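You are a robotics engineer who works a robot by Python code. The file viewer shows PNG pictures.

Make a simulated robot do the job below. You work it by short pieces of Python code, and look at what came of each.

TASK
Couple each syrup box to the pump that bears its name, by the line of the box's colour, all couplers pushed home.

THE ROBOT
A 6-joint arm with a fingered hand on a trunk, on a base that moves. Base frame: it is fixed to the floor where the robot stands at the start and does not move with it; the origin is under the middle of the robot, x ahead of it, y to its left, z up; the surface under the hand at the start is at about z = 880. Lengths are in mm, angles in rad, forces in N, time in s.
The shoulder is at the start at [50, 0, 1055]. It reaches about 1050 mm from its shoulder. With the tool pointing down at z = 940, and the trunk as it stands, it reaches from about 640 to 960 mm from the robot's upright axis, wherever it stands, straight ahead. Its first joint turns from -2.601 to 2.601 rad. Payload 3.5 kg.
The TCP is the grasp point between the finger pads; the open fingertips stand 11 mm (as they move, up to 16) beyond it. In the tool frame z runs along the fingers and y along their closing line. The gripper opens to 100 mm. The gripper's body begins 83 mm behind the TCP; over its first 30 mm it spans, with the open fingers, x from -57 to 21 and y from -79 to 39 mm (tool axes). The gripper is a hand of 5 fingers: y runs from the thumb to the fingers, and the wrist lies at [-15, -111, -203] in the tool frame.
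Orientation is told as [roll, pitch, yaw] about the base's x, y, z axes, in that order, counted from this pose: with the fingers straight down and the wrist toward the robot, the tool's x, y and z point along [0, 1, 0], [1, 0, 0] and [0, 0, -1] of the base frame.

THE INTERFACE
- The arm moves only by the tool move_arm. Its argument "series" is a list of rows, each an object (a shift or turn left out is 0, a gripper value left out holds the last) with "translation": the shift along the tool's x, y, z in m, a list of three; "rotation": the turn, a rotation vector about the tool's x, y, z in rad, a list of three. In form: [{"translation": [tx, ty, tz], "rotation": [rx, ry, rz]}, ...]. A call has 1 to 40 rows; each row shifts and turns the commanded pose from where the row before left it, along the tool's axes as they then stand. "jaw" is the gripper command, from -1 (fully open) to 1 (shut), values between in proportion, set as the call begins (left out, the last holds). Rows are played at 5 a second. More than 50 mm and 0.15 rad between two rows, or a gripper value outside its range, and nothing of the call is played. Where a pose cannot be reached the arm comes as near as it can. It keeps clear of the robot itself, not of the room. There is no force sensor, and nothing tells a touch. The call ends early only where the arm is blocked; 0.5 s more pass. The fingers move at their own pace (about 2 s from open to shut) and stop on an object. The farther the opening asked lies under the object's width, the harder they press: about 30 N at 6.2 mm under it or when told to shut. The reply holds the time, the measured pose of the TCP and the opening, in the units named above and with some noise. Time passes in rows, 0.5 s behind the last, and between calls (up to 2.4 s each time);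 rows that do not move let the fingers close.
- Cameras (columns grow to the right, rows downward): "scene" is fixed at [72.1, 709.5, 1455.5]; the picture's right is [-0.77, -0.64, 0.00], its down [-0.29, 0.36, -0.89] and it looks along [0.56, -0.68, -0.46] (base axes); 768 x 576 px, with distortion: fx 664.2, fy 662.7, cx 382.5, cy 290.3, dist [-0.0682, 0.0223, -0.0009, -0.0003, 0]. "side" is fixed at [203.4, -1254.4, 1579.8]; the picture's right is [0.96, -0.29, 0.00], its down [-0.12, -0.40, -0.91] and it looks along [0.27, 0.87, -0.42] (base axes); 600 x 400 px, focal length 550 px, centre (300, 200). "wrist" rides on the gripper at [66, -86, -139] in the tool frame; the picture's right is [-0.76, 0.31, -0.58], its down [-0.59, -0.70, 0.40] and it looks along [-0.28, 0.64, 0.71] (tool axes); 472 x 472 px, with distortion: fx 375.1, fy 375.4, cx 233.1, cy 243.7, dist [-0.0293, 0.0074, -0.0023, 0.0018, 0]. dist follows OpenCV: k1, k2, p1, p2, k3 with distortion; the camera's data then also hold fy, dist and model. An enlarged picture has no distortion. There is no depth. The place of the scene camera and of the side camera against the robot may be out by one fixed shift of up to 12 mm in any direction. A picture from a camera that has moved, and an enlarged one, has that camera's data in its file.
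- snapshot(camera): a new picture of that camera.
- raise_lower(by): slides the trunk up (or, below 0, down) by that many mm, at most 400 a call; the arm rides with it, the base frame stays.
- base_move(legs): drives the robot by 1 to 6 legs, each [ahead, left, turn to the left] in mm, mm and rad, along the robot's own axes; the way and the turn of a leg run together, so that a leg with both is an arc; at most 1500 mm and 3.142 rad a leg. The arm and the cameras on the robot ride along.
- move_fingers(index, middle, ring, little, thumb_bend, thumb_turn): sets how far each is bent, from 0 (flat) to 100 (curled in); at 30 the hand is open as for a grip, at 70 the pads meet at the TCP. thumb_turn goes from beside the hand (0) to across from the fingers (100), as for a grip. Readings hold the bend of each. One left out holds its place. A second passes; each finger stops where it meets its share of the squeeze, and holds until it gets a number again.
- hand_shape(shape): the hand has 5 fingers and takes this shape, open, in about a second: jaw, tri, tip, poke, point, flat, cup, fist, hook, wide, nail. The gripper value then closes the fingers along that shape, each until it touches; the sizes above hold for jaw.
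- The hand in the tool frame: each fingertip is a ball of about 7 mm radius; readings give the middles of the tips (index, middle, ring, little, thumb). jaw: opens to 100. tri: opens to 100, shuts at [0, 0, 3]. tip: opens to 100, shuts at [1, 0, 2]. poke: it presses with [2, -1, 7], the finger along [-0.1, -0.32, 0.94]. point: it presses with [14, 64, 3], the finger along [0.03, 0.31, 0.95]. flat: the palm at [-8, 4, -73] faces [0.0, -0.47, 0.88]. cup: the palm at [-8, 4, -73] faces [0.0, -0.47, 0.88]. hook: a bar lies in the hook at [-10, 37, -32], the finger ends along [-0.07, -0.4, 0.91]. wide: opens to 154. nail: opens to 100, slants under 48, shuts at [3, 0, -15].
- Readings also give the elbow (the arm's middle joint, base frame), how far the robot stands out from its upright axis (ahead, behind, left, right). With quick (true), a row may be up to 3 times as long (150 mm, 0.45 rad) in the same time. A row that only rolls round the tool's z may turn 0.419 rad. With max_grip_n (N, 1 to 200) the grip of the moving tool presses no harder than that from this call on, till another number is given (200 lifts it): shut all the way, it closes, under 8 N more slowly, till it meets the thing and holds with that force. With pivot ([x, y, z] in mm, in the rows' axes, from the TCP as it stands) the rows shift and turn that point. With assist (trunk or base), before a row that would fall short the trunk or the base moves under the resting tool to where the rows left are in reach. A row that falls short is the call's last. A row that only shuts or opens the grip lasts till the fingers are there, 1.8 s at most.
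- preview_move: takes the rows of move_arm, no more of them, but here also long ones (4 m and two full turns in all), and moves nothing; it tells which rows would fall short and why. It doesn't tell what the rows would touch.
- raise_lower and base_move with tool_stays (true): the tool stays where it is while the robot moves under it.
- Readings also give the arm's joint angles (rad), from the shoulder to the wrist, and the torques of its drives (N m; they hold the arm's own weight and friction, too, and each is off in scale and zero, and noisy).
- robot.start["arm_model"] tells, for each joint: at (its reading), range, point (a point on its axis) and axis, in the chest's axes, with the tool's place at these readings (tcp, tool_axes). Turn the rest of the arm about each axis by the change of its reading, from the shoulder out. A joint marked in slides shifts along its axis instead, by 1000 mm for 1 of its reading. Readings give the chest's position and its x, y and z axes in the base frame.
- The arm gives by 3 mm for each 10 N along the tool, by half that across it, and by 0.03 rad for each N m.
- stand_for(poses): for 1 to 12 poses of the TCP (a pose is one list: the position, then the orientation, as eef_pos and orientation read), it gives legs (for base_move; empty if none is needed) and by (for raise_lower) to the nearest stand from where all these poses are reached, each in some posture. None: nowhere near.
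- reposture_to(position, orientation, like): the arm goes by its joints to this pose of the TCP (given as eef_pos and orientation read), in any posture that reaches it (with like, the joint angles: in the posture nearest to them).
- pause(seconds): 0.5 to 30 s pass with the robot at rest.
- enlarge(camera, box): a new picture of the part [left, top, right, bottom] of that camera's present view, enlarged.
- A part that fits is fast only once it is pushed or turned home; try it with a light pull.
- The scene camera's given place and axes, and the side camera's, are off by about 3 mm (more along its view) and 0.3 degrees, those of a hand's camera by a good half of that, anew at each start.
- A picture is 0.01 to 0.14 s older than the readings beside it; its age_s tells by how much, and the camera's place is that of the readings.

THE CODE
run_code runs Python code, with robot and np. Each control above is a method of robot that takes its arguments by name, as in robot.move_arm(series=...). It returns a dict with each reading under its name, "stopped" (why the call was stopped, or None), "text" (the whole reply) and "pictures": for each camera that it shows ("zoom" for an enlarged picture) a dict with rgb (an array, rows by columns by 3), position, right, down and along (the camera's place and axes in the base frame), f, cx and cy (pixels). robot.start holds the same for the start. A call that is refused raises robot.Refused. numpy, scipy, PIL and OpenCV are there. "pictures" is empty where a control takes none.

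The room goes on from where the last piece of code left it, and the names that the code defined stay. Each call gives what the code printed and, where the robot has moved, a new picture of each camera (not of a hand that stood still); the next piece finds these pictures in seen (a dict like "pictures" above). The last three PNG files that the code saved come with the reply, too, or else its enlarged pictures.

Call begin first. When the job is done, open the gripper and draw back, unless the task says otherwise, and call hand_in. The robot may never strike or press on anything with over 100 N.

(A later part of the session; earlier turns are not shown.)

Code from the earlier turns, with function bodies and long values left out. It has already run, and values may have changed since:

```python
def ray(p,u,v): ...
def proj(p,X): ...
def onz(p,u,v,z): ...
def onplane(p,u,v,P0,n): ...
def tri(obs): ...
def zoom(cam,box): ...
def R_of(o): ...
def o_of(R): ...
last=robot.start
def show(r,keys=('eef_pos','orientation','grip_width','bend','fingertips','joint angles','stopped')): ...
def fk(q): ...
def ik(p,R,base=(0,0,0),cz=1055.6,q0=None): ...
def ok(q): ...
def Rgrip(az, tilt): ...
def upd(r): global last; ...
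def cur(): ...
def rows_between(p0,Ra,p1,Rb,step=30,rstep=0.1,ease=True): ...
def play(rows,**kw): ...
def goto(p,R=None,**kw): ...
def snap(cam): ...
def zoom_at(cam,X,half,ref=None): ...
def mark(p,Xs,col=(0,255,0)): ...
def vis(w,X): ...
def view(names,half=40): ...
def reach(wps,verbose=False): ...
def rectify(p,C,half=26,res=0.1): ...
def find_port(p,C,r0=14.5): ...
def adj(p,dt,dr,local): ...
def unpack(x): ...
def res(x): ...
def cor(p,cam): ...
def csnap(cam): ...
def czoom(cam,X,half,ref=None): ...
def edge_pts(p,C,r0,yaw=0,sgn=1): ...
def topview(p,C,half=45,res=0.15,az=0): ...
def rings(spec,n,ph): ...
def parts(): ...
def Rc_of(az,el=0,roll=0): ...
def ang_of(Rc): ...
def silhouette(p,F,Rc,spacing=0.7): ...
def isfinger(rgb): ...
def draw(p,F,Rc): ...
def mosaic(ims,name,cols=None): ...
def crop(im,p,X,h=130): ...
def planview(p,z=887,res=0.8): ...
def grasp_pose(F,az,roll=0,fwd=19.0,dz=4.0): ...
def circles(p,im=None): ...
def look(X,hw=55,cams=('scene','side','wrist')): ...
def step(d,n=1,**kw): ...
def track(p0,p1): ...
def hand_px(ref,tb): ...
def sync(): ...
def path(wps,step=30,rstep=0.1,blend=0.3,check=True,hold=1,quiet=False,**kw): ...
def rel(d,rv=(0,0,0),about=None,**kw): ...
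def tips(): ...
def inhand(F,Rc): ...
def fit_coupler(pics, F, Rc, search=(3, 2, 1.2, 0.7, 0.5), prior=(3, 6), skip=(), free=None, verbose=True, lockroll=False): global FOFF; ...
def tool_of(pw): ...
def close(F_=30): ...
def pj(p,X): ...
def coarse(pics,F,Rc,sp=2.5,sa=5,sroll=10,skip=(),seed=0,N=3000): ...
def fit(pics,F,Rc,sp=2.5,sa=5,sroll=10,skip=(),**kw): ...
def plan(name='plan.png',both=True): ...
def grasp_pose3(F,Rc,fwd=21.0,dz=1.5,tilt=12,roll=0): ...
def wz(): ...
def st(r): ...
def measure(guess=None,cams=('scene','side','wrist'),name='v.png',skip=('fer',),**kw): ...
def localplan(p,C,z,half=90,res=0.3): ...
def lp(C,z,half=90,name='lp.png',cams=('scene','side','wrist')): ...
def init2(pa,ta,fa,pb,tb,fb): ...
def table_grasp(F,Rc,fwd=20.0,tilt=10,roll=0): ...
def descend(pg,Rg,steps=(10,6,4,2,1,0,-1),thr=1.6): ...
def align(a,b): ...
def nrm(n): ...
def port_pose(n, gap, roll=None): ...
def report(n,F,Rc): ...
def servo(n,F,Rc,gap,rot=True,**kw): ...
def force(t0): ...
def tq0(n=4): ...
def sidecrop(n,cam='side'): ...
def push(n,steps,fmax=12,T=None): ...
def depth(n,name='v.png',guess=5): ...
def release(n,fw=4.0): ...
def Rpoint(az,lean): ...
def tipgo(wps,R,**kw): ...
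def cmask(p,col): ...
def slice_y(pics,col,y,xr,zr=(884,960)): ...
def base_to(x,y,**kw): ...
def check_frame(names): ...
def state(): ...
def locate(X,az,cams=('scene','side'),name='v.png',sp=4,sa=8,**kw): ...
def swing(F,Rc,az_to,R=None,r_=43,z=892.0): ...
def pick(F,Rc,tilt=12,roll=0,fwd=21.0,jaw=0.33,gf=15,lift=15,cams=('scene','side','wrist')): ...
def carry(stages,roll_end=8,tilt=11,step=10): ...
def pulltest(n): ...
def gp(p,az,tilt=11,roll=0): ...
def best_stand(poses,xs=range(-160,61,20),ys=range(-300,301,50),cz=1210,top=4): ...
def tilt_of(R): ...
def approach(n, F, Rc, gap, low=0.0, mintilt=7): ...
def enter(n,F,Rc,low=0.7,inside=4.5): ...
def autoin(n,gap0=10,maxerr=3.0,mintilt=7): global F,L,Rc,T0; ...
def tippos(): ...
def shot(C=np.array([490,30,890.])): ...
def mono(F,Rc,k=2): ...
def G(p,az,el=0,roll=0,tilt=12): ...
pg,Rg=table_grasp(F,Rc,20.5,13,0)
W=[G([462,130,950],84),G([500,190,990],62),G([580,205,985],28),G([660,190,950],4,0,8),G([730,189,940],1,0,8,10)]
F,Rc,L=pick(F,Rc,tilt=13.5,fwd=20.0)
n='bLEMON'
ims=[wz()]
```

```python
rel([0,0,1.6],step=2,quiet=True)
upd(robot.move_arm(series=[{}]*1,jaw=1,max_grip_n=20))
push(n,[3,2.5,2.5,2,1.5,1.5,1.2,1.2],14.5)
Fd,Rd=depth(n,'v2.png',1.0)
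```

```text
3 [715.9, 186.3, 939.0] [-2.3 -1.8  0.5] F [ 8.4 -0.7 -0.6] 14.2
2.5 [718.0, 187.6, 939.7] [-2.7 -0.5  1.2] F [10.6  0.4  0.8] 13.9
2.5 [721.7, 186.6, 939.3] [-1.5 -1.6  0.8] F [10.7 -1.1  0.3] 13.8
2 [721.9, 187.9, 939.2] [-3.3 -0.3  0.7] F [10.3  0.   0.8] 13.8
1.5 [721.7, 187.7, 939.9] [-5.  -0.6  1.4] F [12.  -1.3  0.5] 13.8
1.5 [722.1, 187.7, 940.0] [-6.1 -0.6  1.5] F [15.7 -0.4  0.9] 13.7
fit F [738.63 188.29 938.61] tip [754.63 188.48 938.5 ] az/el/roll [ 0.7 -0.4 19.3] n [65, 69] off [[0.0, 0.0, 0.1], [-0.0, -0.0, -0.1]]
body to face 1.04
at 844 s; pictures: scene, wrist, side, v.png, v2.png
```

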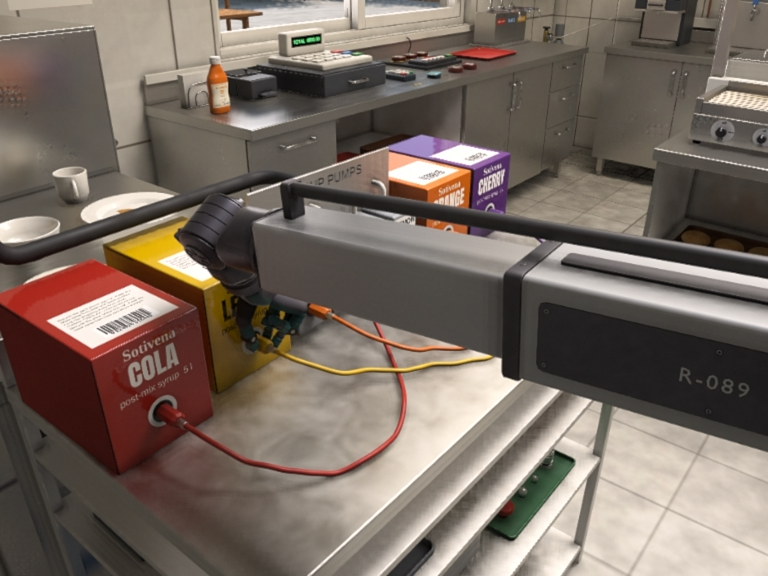

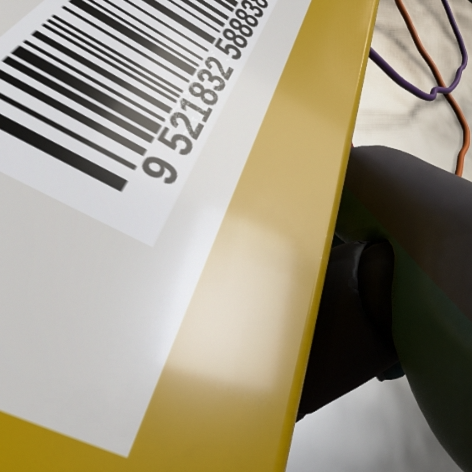

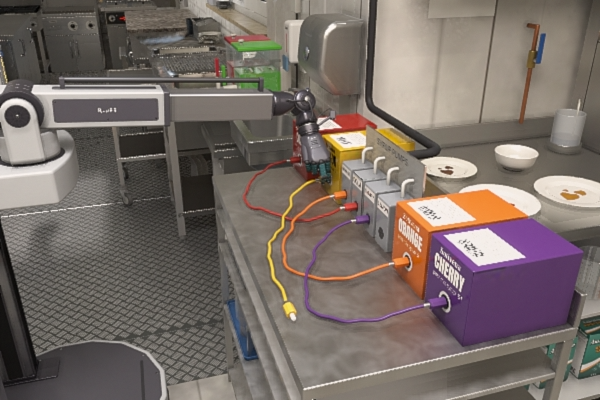

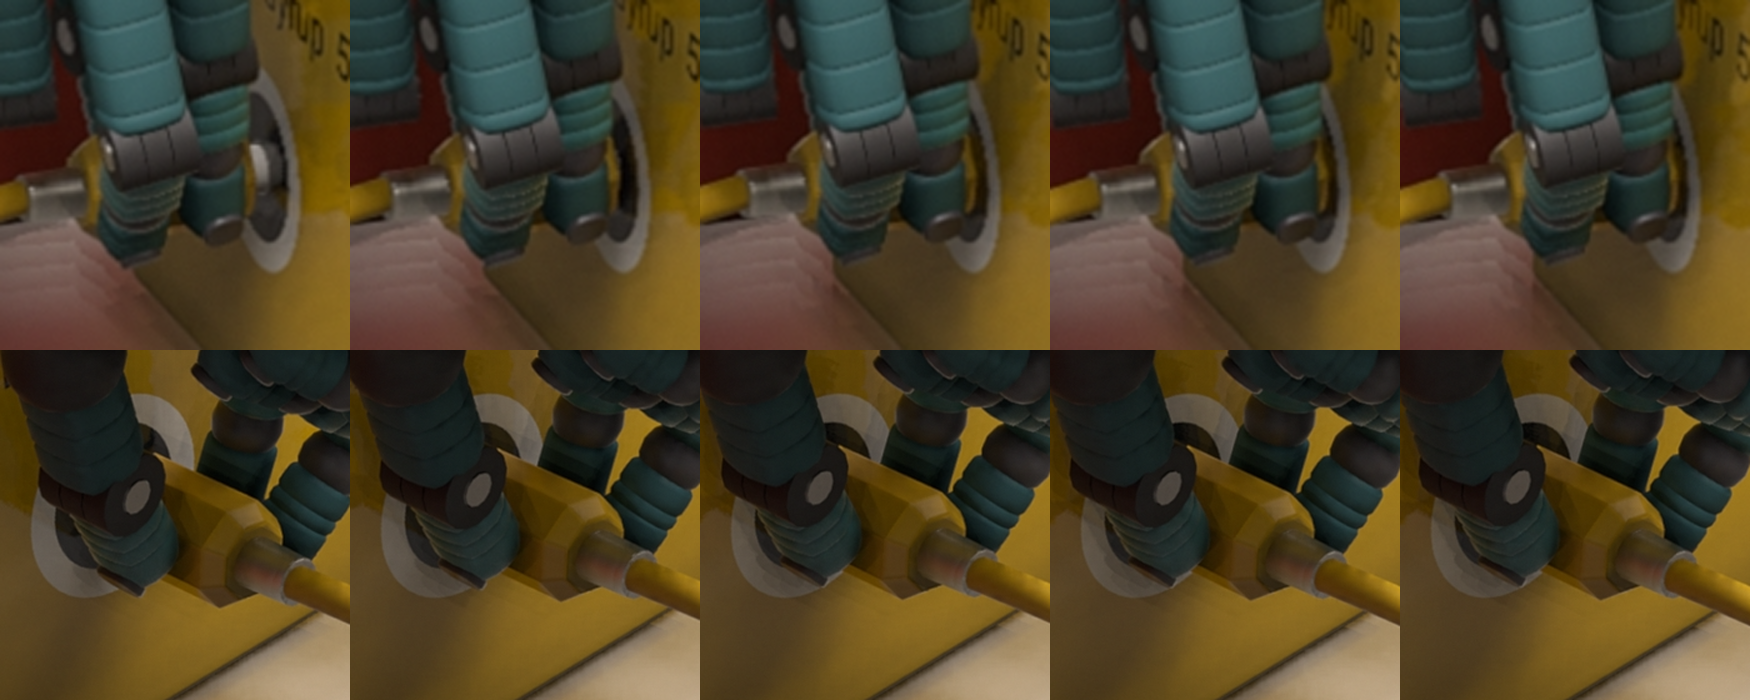

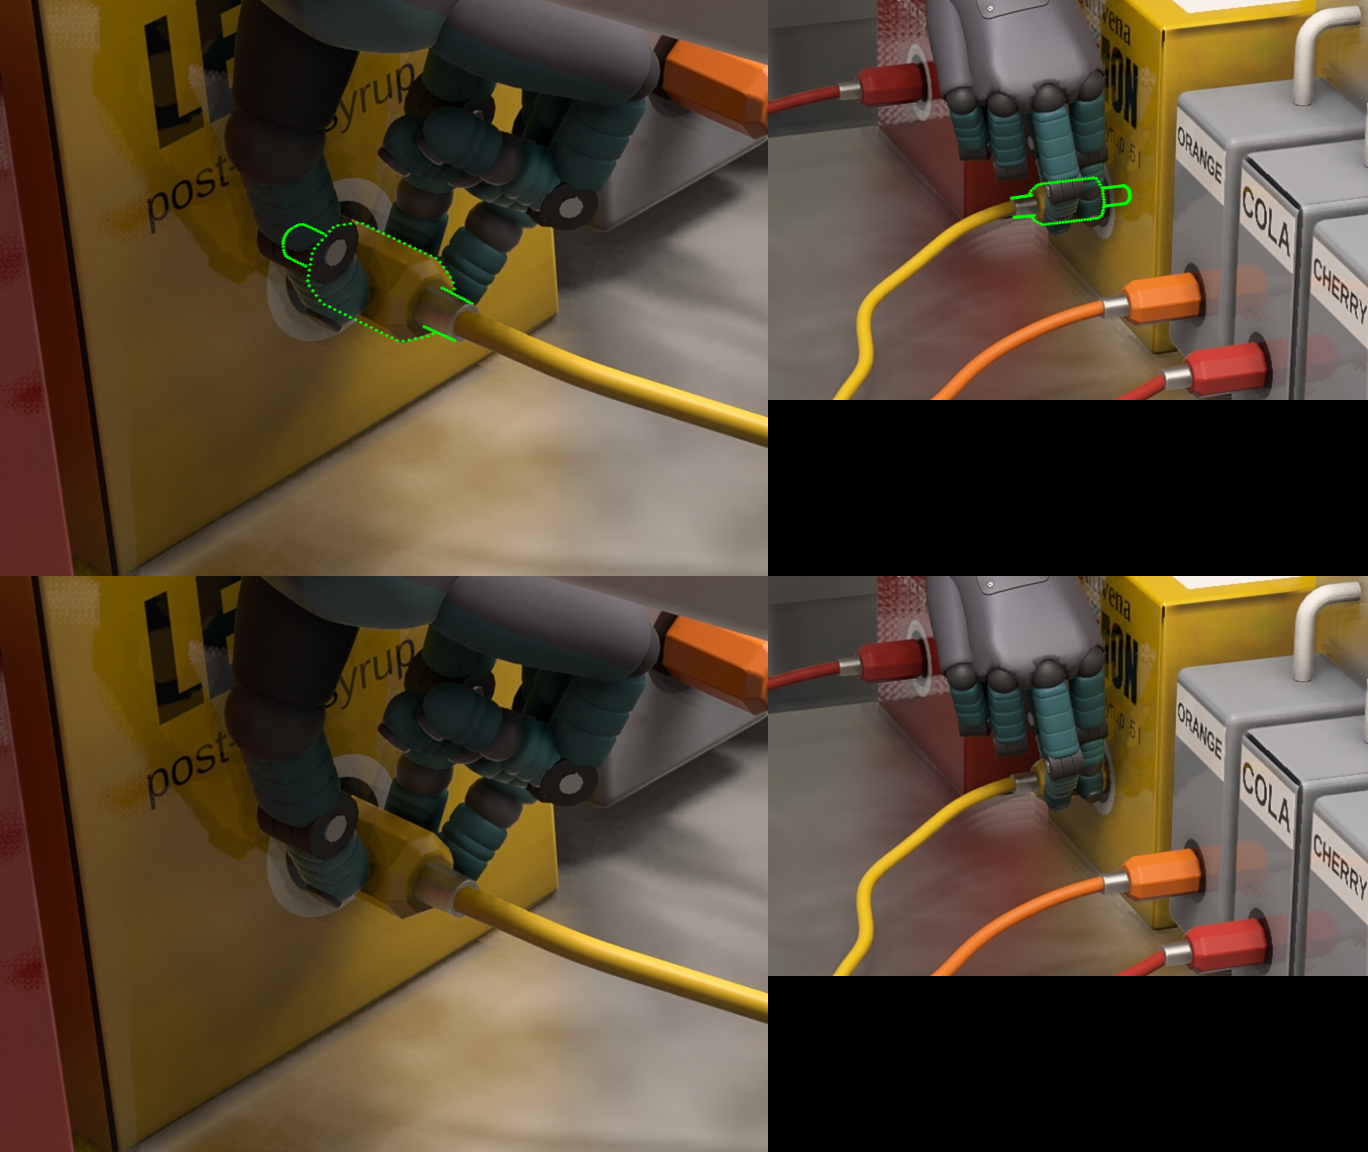

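```python
push(n,[1.0],14.5)
im=pulltest(n)
release(n,3.5)
path([(np.array([560,60,1100.]),Rc_of(0)@Rgrip(0,10)),(np.array([560,-250,1150.]),Rc_of(-10)@Rgrip(0,5))],step=35)
Fd,Rd=depth(n,'v2.png',0.7)
plan()
```

```text
1.0 [723.8, 187.6, 939.7] [-5.4 -0.7  1.2] F [18.  -1.7 -0.7] 13.8
pull [ 6.8 -0.8  2.2]
pull [ 3.7 -0.4  0.1]
pull [ 1.8 -0.3  2.2]
pull [-3.  -1.4  0.4]
pull [-5.3 -0.9  0.3]
at [ 636.9  184.6 1049.2] err [ 0.2 -1.6  0.7] rot err [ 0.1  -0.18 -0.1 ] w 36.7 tq [-0.46, 15.31, -1.33, 3.1, -0.4, -0.11, 0.0]
at [ 559.7 -250.6 1151.3] err [-0.3 -0.6  1.3] rot err [-0.05 -0.27  0.13] w 36.7 tq [-0.52, 16.51, -1.11, 6.27, -0.5, 0.24, 0.07]
fit F [739.16 189.23 939.49] tip [755.14 189.88 939.89] az/el/roll [ 2.3  1.4 18.8] n [90, 62] off [[-0.1, -0.0, -0.1], [0.1, 0.0, 0.1]]
body to face 0.49
at 862 s; pictures: scene, wrist, side, v.png, v2.png, plan.png
```

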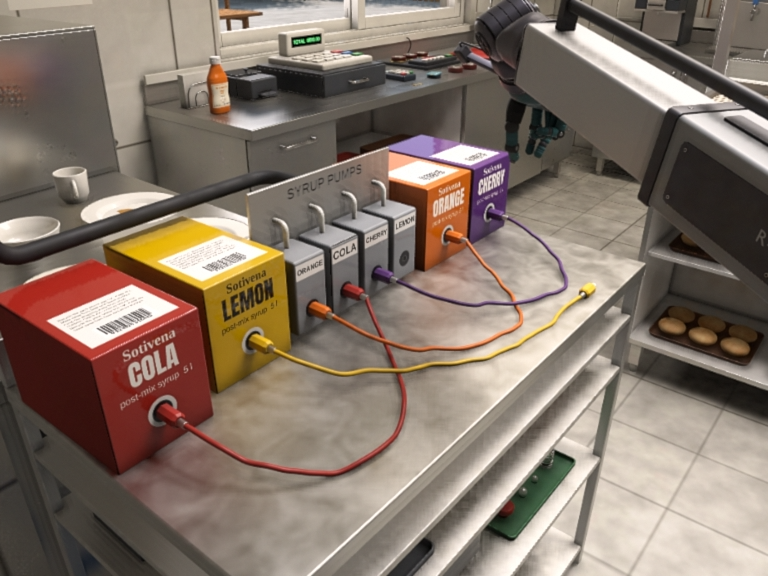

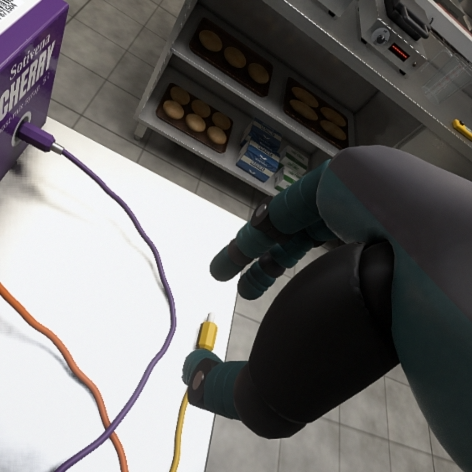

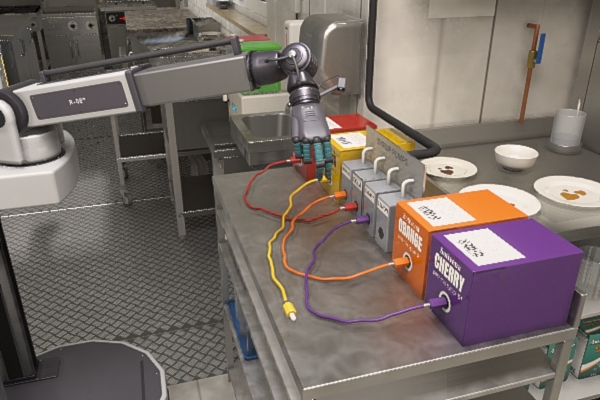

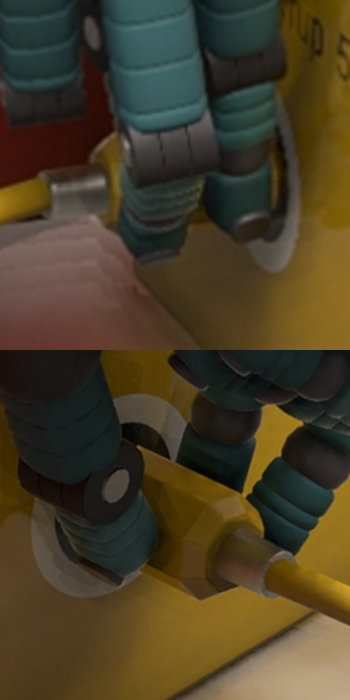

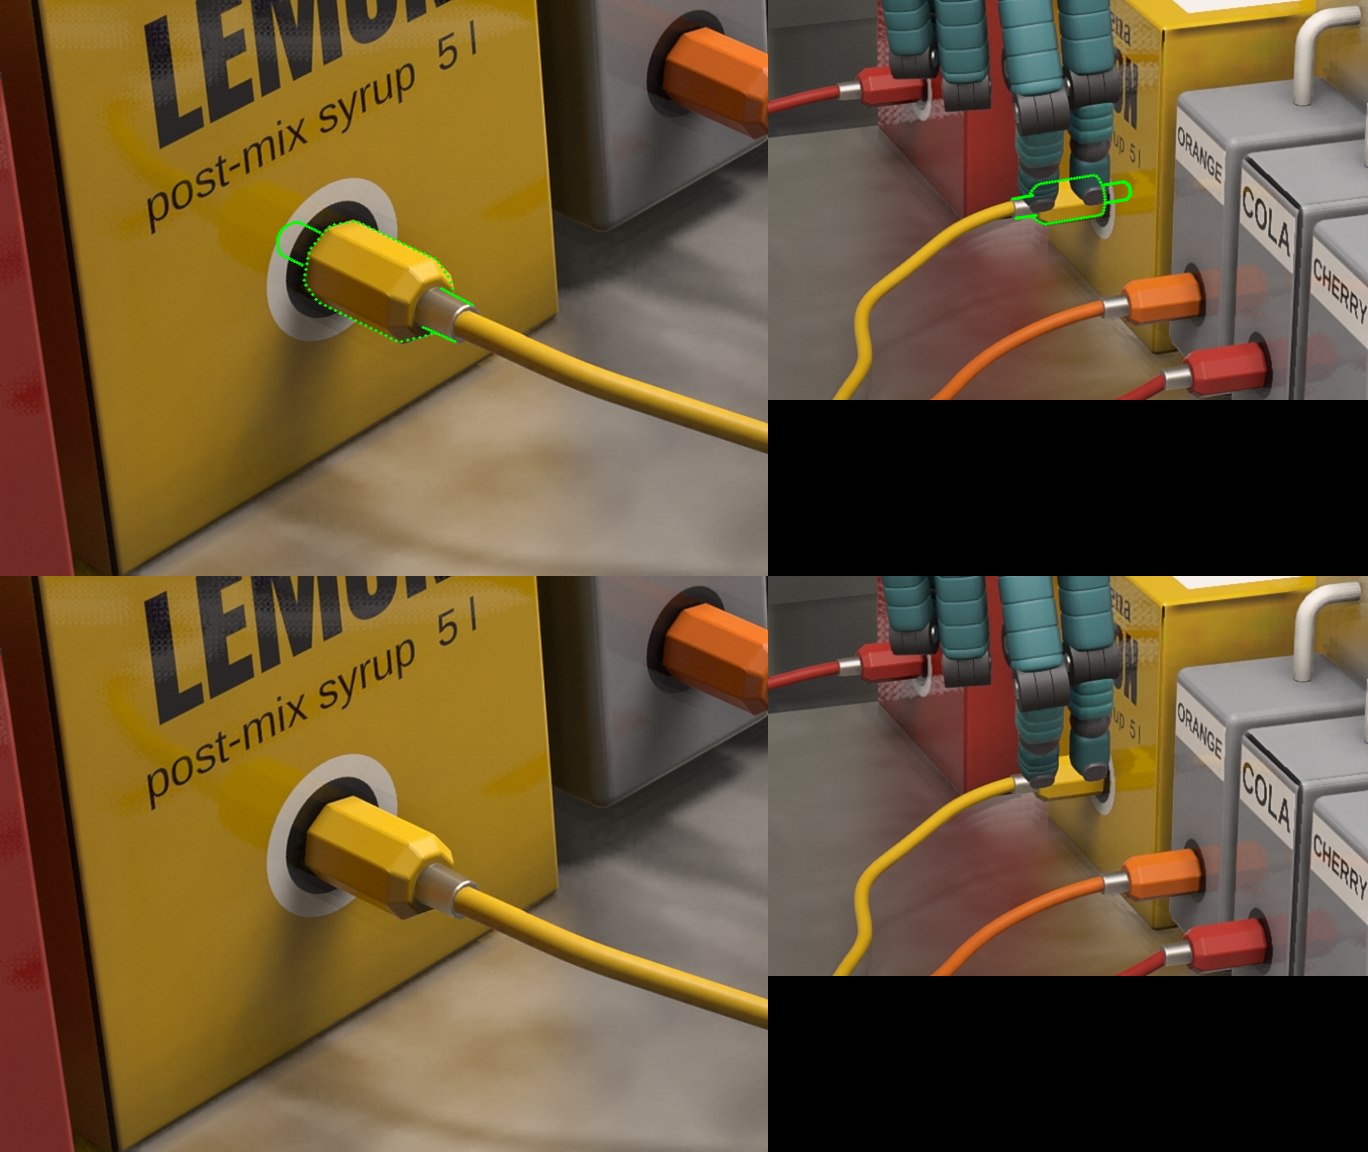

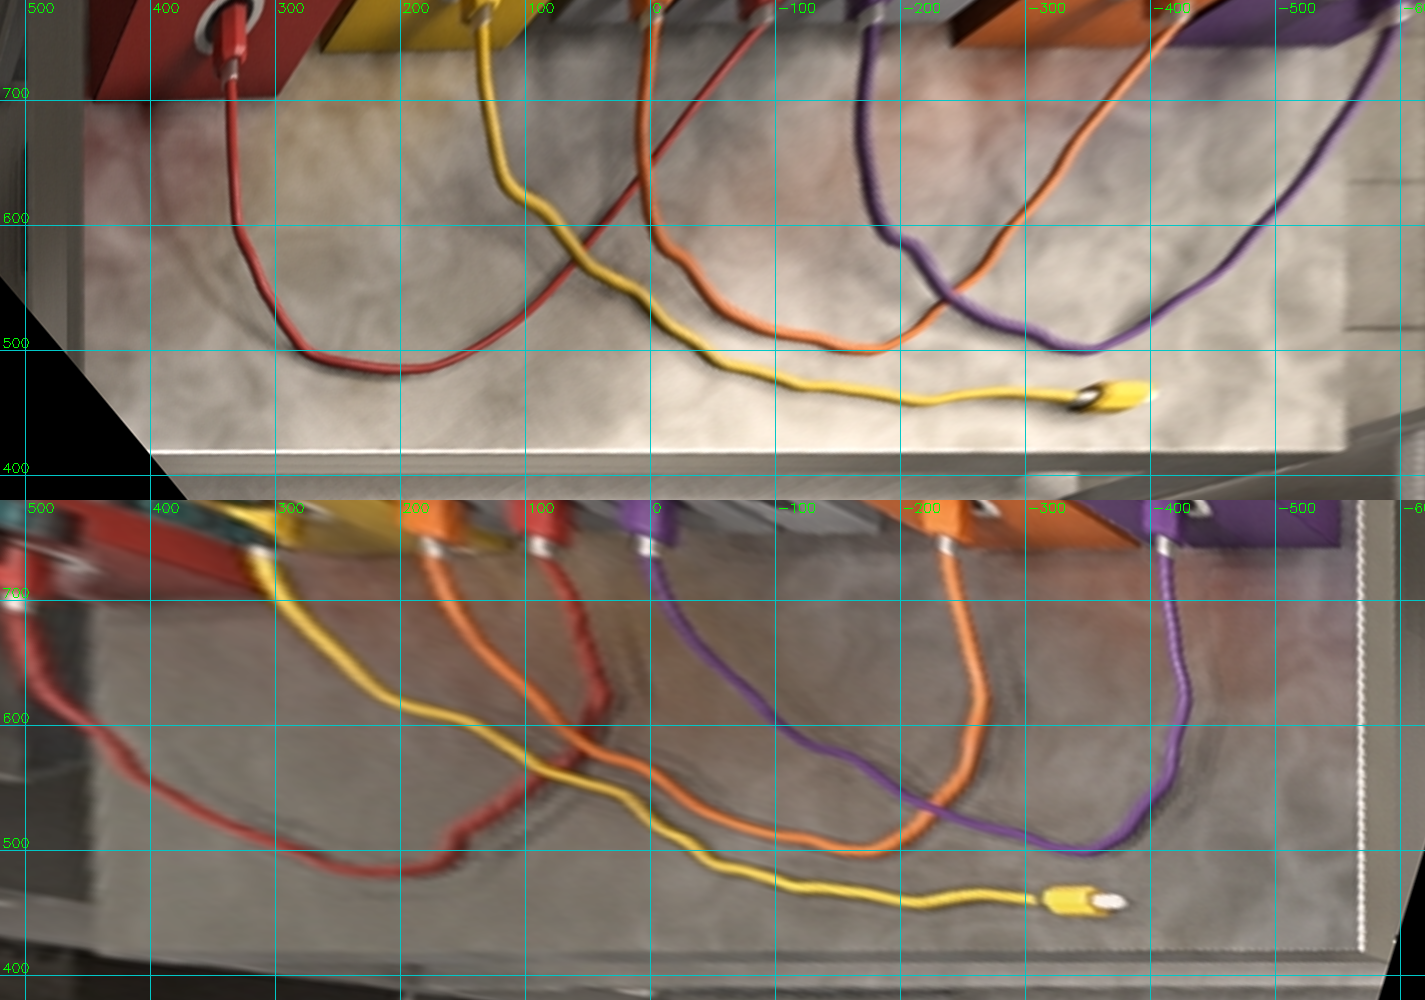

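```python
F,Rc=locate([457,-355],-92)
pg,Rg=table_grasp(F,Rc,20.0,13,0)
W=[G([470,-345,950],-75),G([540,-320,990],-50),G([620,-250,990],-20,0,4),G([670,-185,955],-3,0,8),G([730,-177,940],0,0,8,10)]
poses=[(pg,Rg),(pg+[0,0,50],Rg)]+W
for b in [(40,0),(40,100),(40,150),(20,100),(0,100),(40,200),(0,200),(50,100)]:
    print(b,[round(ok(ik(p,R,(b[0],b[1],0),1211)),2) for p,R in poses])
```

```text
fit F [ 457.   -369.27  893.46] tip [ 457.09 -385.27  893.47] az/el/roll [-89.7   0.    0.4] n [91, 113] off [[-0.1, 0.0, -0.1], [0.1, 0.0, 0.1]]
(40, 0) [0.19, 0.12, 0.22, 0.25, 0.2, 0.24, 0.48]
(40, 100) [0.24, 0.18, 0.29, 0.43, 0.34, 0.35, 0.58]
(40, 150) [0.27, 0.2, 0.32, 0.48, 0.43, 0.43, 0.65]
(20, 100) [0.23, 0.16, 0.28, 0.43, 0.41, 0.42, 0.66]
(0, 100) [0.22, 0.15, 0.26, 0.42, 0.49, 0.5, 0.59]
(40, 200) [0.29, 0.23, 0.35, 0.52, 0.54, 0.52, 0.59]
(0, 200) [0.26, 0.2, 0.32, 0.49, 0.65, 0.66, 0.45]
(50, 100) [0.25, 0.18, 0.3, 0.39, 0.3, 0.31, 0.54]
at 862 s; pictures: v.png
```

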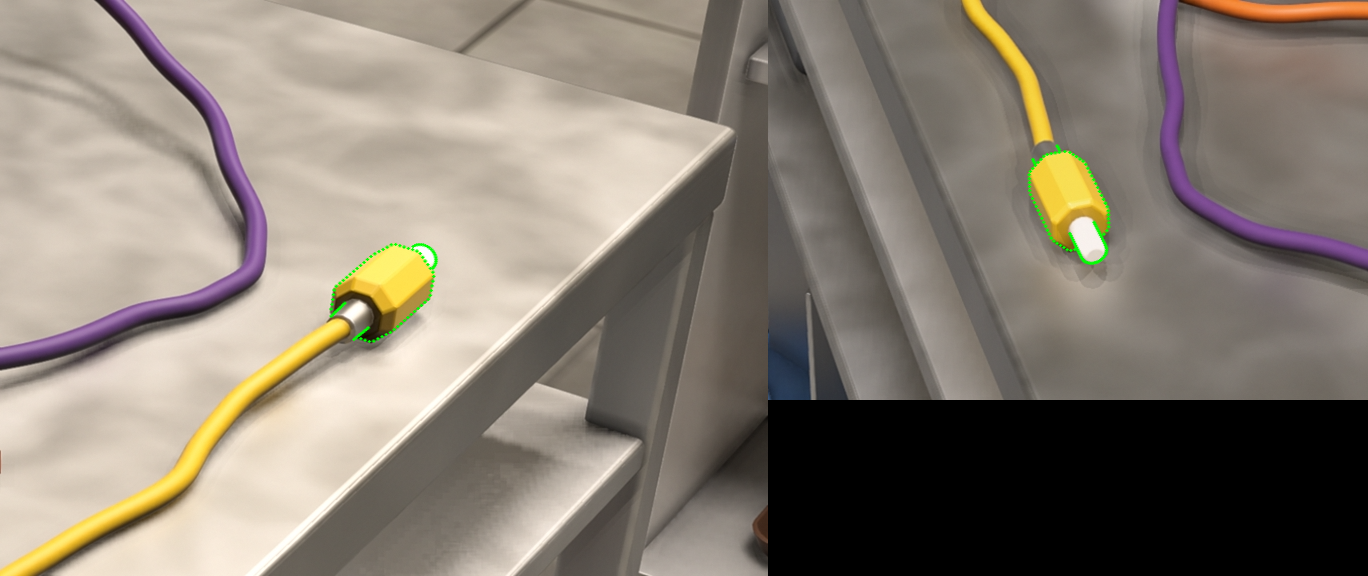

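```python
goto([470,-200,1100],Rc_of(-25)@Rgrip(0,8),step=30)
base_to(10,100)
path([(np.array([500,-345,1000.]),Rc_of(-55)@Rgrip(0,12)),(pg+[0,0,55],Rc_of(-80)@Rgrip(0,13)),(pg+[0,0,30],Rg)],step=25,jaw=0.33)
F,Rc=locate((F-17*Rc[:,0])[:2],-90,cams=('scene','side','wrist'))
```

```text
at [ 469.7 -199.4 1099. ] err [-0.3  0.6 -1. ] rot err [ 0.11  0.24 -0.16] w 36.7 tq [0.01, 14.64, -1.18, 4.1, -0.51, 0.1, 0.02]
[11.5, 100.4, 0.009] [10.6, 99.8, 1210.6] [604.6, -321.6, 1099.3]
at [ 457.3 -350.9  925.3] err [ 0.4 -1.6  0.1] rot err [-0.46 -0.06 -0.  ] w 33.5 tq [-0.24, 14.3, -0.9, -3.68, -0.43, -0.59, 0.07]
fit F [ 457.06 -369.34  893.52] tip [ 457.15 -385.34  893.53] az/el/roll [-89.7   0.1   0.3] n [90, 113, 125] off [[-0.2, 0.0, -0.1], [0.1, -0.0, 0.0], [1.2, -0.2, 1.3]]
at 869 s; pictures: scene, wrist, side, v.png
```

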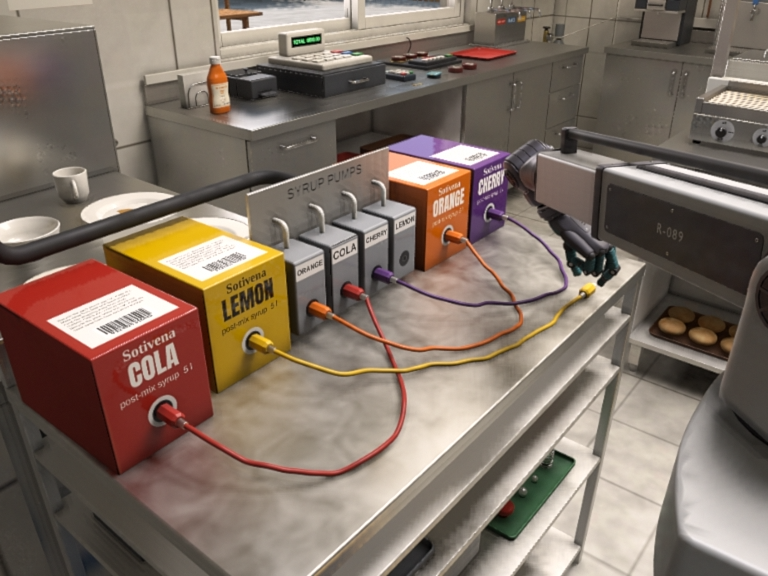

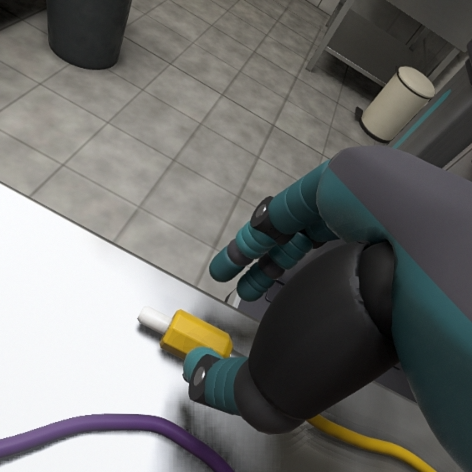

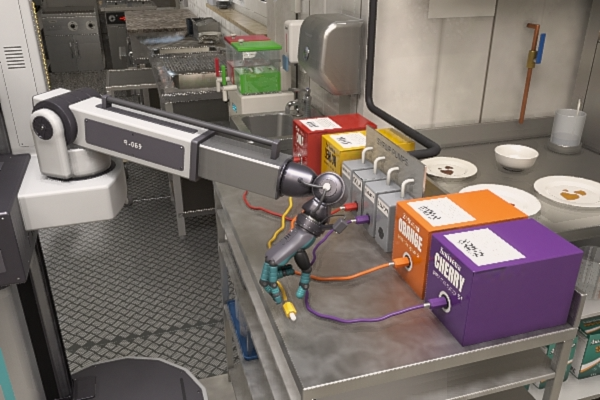

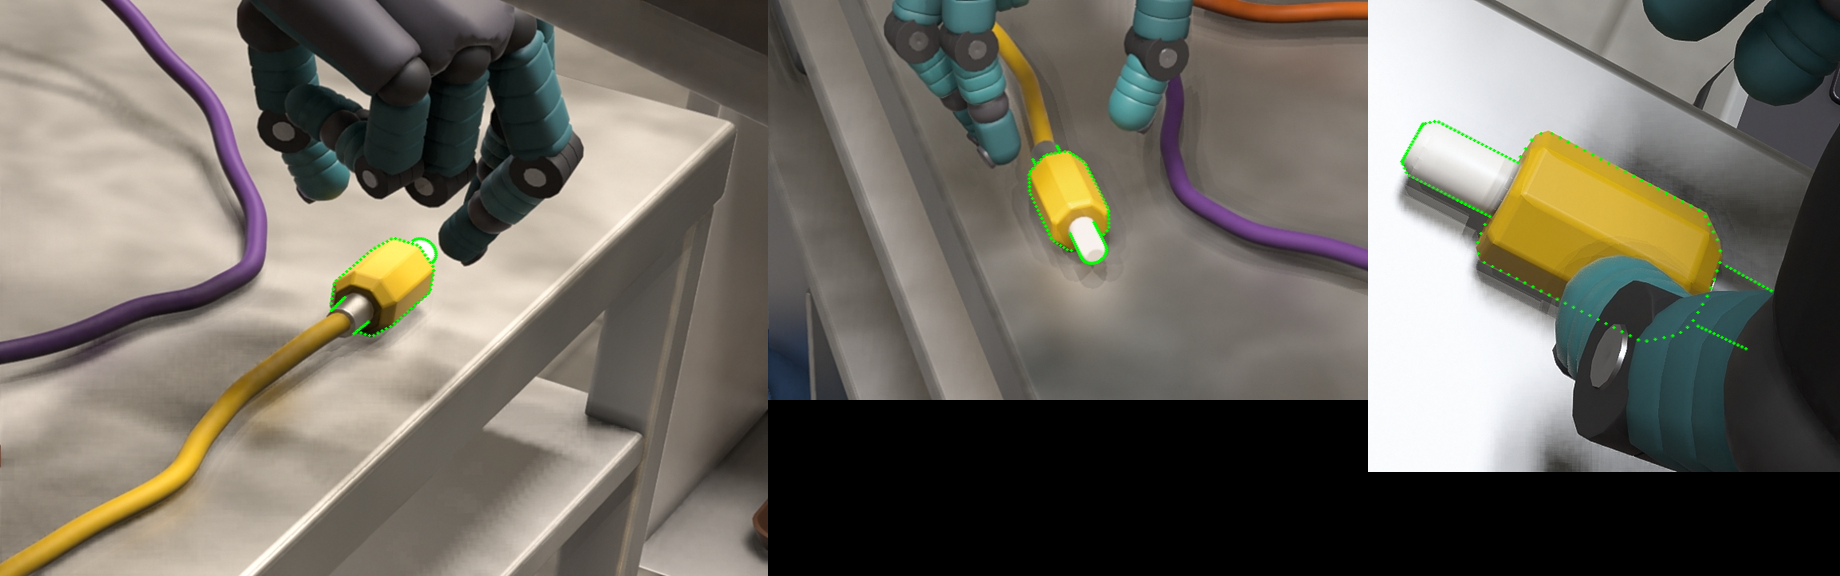

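```python
F,Rc,L=pick(F,Rc,tilt=13,fwd=20.0)
```

```text
at [ 457.  -348.9  911.9] err [0.1 0.4 0.7] rot err [ 0.05  0.29 -0.02] w 33.5 tq [-0.68, 13.47, -1.46, -4.27, -0.35, -0.54, 0.08]
9 [457.1, -349.4, 903.7] [-0.27 13.38 -0.82 -3.87 -0.5  -0.53 -0.01]
5 [455.6, -350.3, 900.9] [-0.55 14.26 -0.89 -4.65 -0.5  -0.62  0.03]
3 [455.5, -349.4, 898.7] [-0.2  13.79 -0.85 -5.09 -0.43 -0.6  -0.03]
1.5 [456.2, -350.8, 897.2] [-0.82 13.64 -0.62 -4.93 -0.4  -0.6   0.13]
0.5 [457.9, -349.1, 895.4] [-0.12 13.38 -1.16 -4.74 -0.41 -0.61 -0.02]
-0.5 [456.9, -349.2, 893.7] [-0.52 13.76 -0.85 -5.09 -0.44 -0.56  0.05]
-1.5 [456.3, -349.2, 893.7] [-0.31 12.18 -1.03 -3.19 -0.12 -0.03  0.08]
879.1 w 15.6 [[9.2, 15.8, 4.3], [-7.3, 15.6, 4.4]] [-0.7, -16.3, 2.7] [63.0, 64.0, 97.0, 100.0, 64.0, 100.0]
879.9 w 14.8 [[9.3, 15.1, 4.4], [-7.9, 14.0, 4.0]] [-0.4, -15.3, 2.7] [63.0, 64.0, 100.0, 100.0, 65.0, 100.0]
at [ 457.8 -350.2  907.8] err [ 0.9 -0.9 -0.9] rot err [ 0.05 -0.29 -0.08] w 14.6 tq [-0.07, 13.85, -0.69, -4.34, -0.55, -0.53, 0.03]
881.4 w 14.6 [[9.4, 16.9, 4.4], [-9.1, 13.5, 3.6]] [-0.1, -16.1, 2.9] [62.0, 64.0, 100.0, 100.0, 65.0, 100.0]
fit F [ 454.9  -369.49  907.52] tip [ 453.9  -385.45  907.68] az/el/roll [-93.6   0.6  -0.8] n [20, 92, 112] off [[0.0, 0.0, -0.1], [-0.1, 0.0, 0.0], [1.3, -1.0, 0.8]]
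in hand [17.8  1.4  4.3] tilt 12.4 side 4.0
at 881 s; pictures: scene, wrist, side, v2.png, v.png
```

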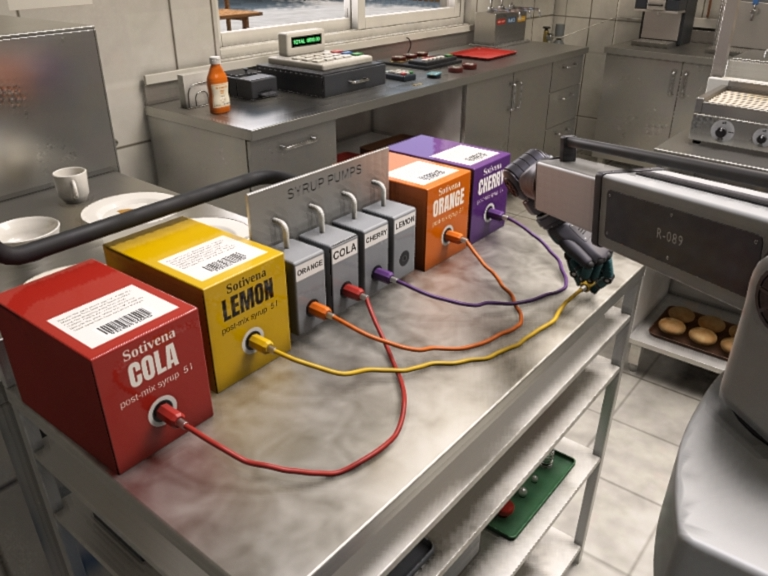

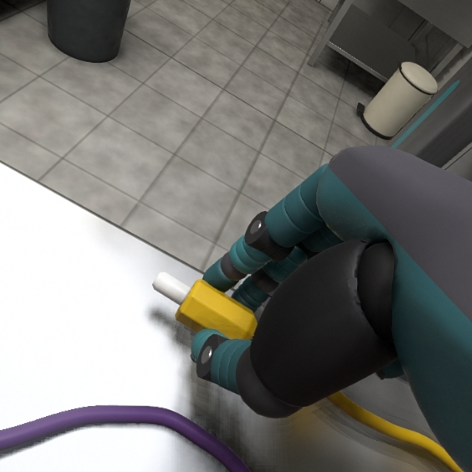

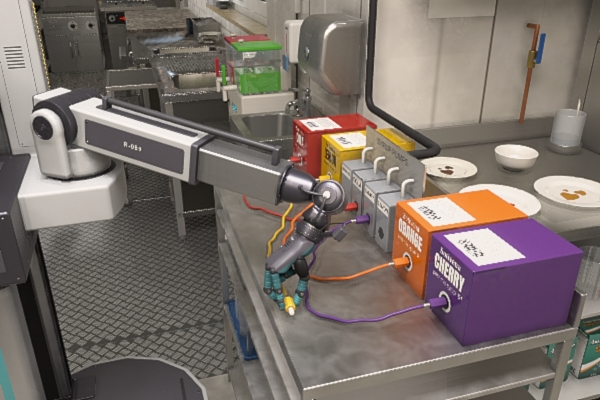

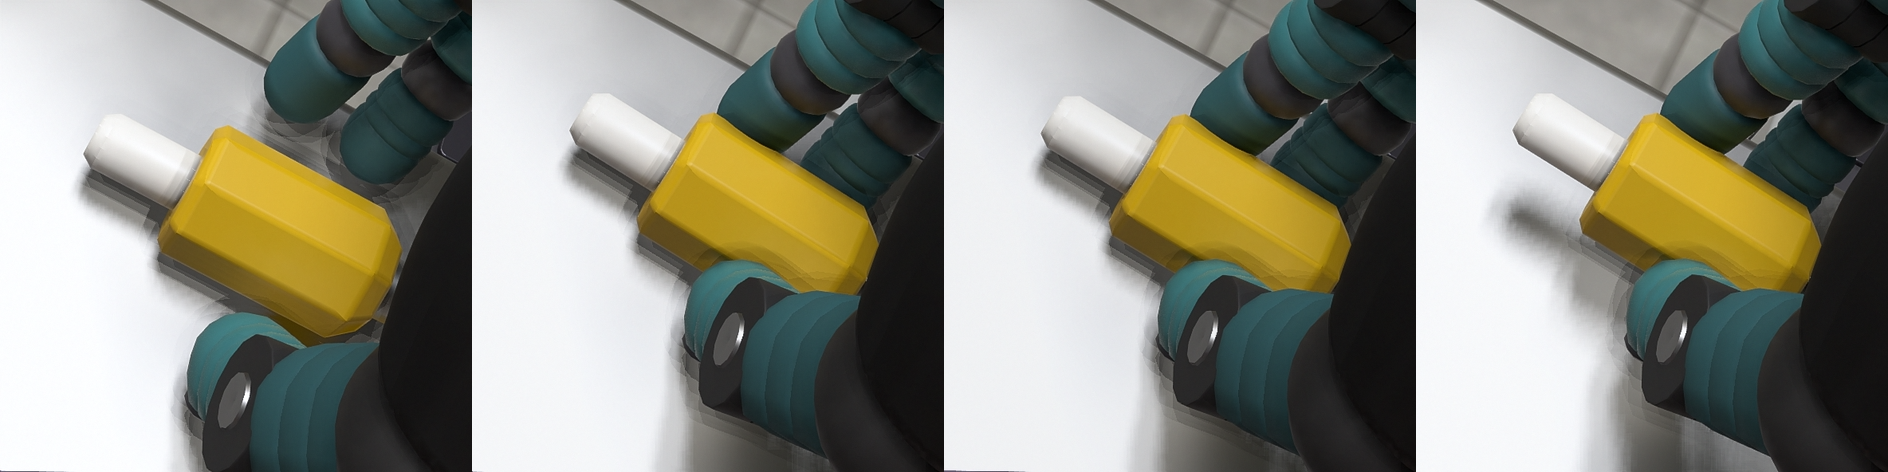

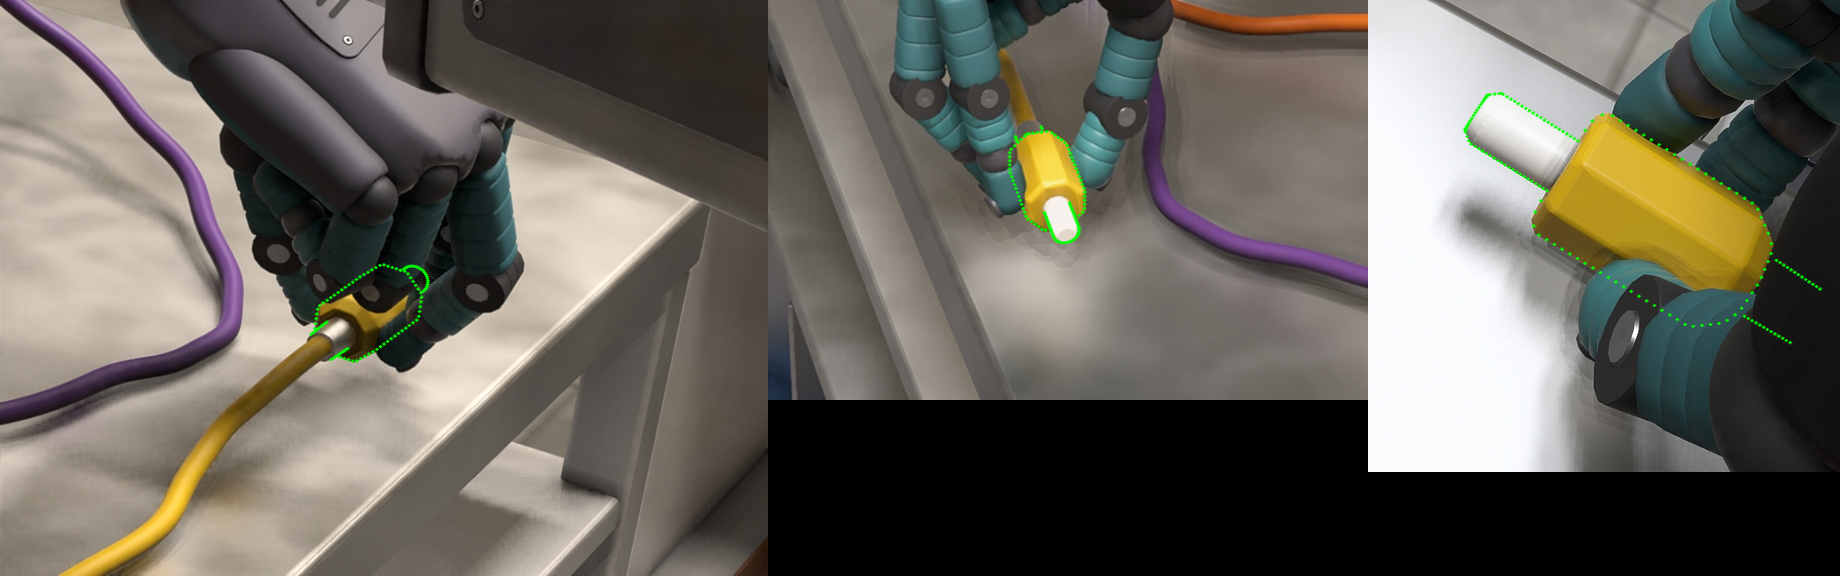

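```python
n='pLEMON'
carry([([468,-335,970],-75),([540,-310,1000],-50),([620,-245,998],-20),([668,-185,962],-2)],tilt=12)
p1,R1=port_pose(n,12);goto(p1,R1,step=10,rstep=0.06)
F,Rc,L=measure();report(n,F,Rc)
```

```text
883.6 w 14.5 [[9.4, 16.9, 4.4], [-9.1, 13.5, 3.6]] [-0.1, -16.1, 2.9] [62.0, 64.0, 100.0, 100.0, 65.0, 100.0]
886.7 w 14.5 [[9.1, 14.3, 4.3], [-9.2, 14.9, 4.7]] [0.2, -14.9, 3.3] [63.0, 64.0, 100.0, 100.0, 65.0, 100.0]
889.7 w 14.5 [[9.1, 14.3, 4.3], [-9.1, 13.4, 5.0]] [-0.8, -16.2, 2.8] [63.0, 64.0, 100.0, 100.0, 64.0, 100.0]
892.3 w 14.5 [[9.1, 14.3, 4.3], [-9.1, 13.4, 5.0]] [-0.3, -15.7, 3.1] [63.0, 64.0, 100.0, 100.0, 64.0, 100.0]
at [ 695.1 -176.9  938.9] err [-0.5 -0.3 -0.2] rot err [ 0.24 -0.04 -0.23] w 14.5 tq [0.09, 13.64, -1.37, -3.55, -0.4, 0.47, 0.07]
fit F [ 713.59 -176.73  938.9 ] tip [ 729.58 -176.52  939.56] az/el/roll [0.8 2.3 4. ] n [81, 75, 113] off [[-0.1, -0.0, -0.0], [-0.1, 0.0, -0.0], [2.3, 0.2, 0.7]]
in hand [17.9  0.5  3.4] tilt 10.2 side 2.9
pLEMON: tip gap 12.35 left 0.07 up 0.85; axis left 0.7 up 2.3
at 894 s; pictures: scene, wrist, side, v2.png, v.png
```

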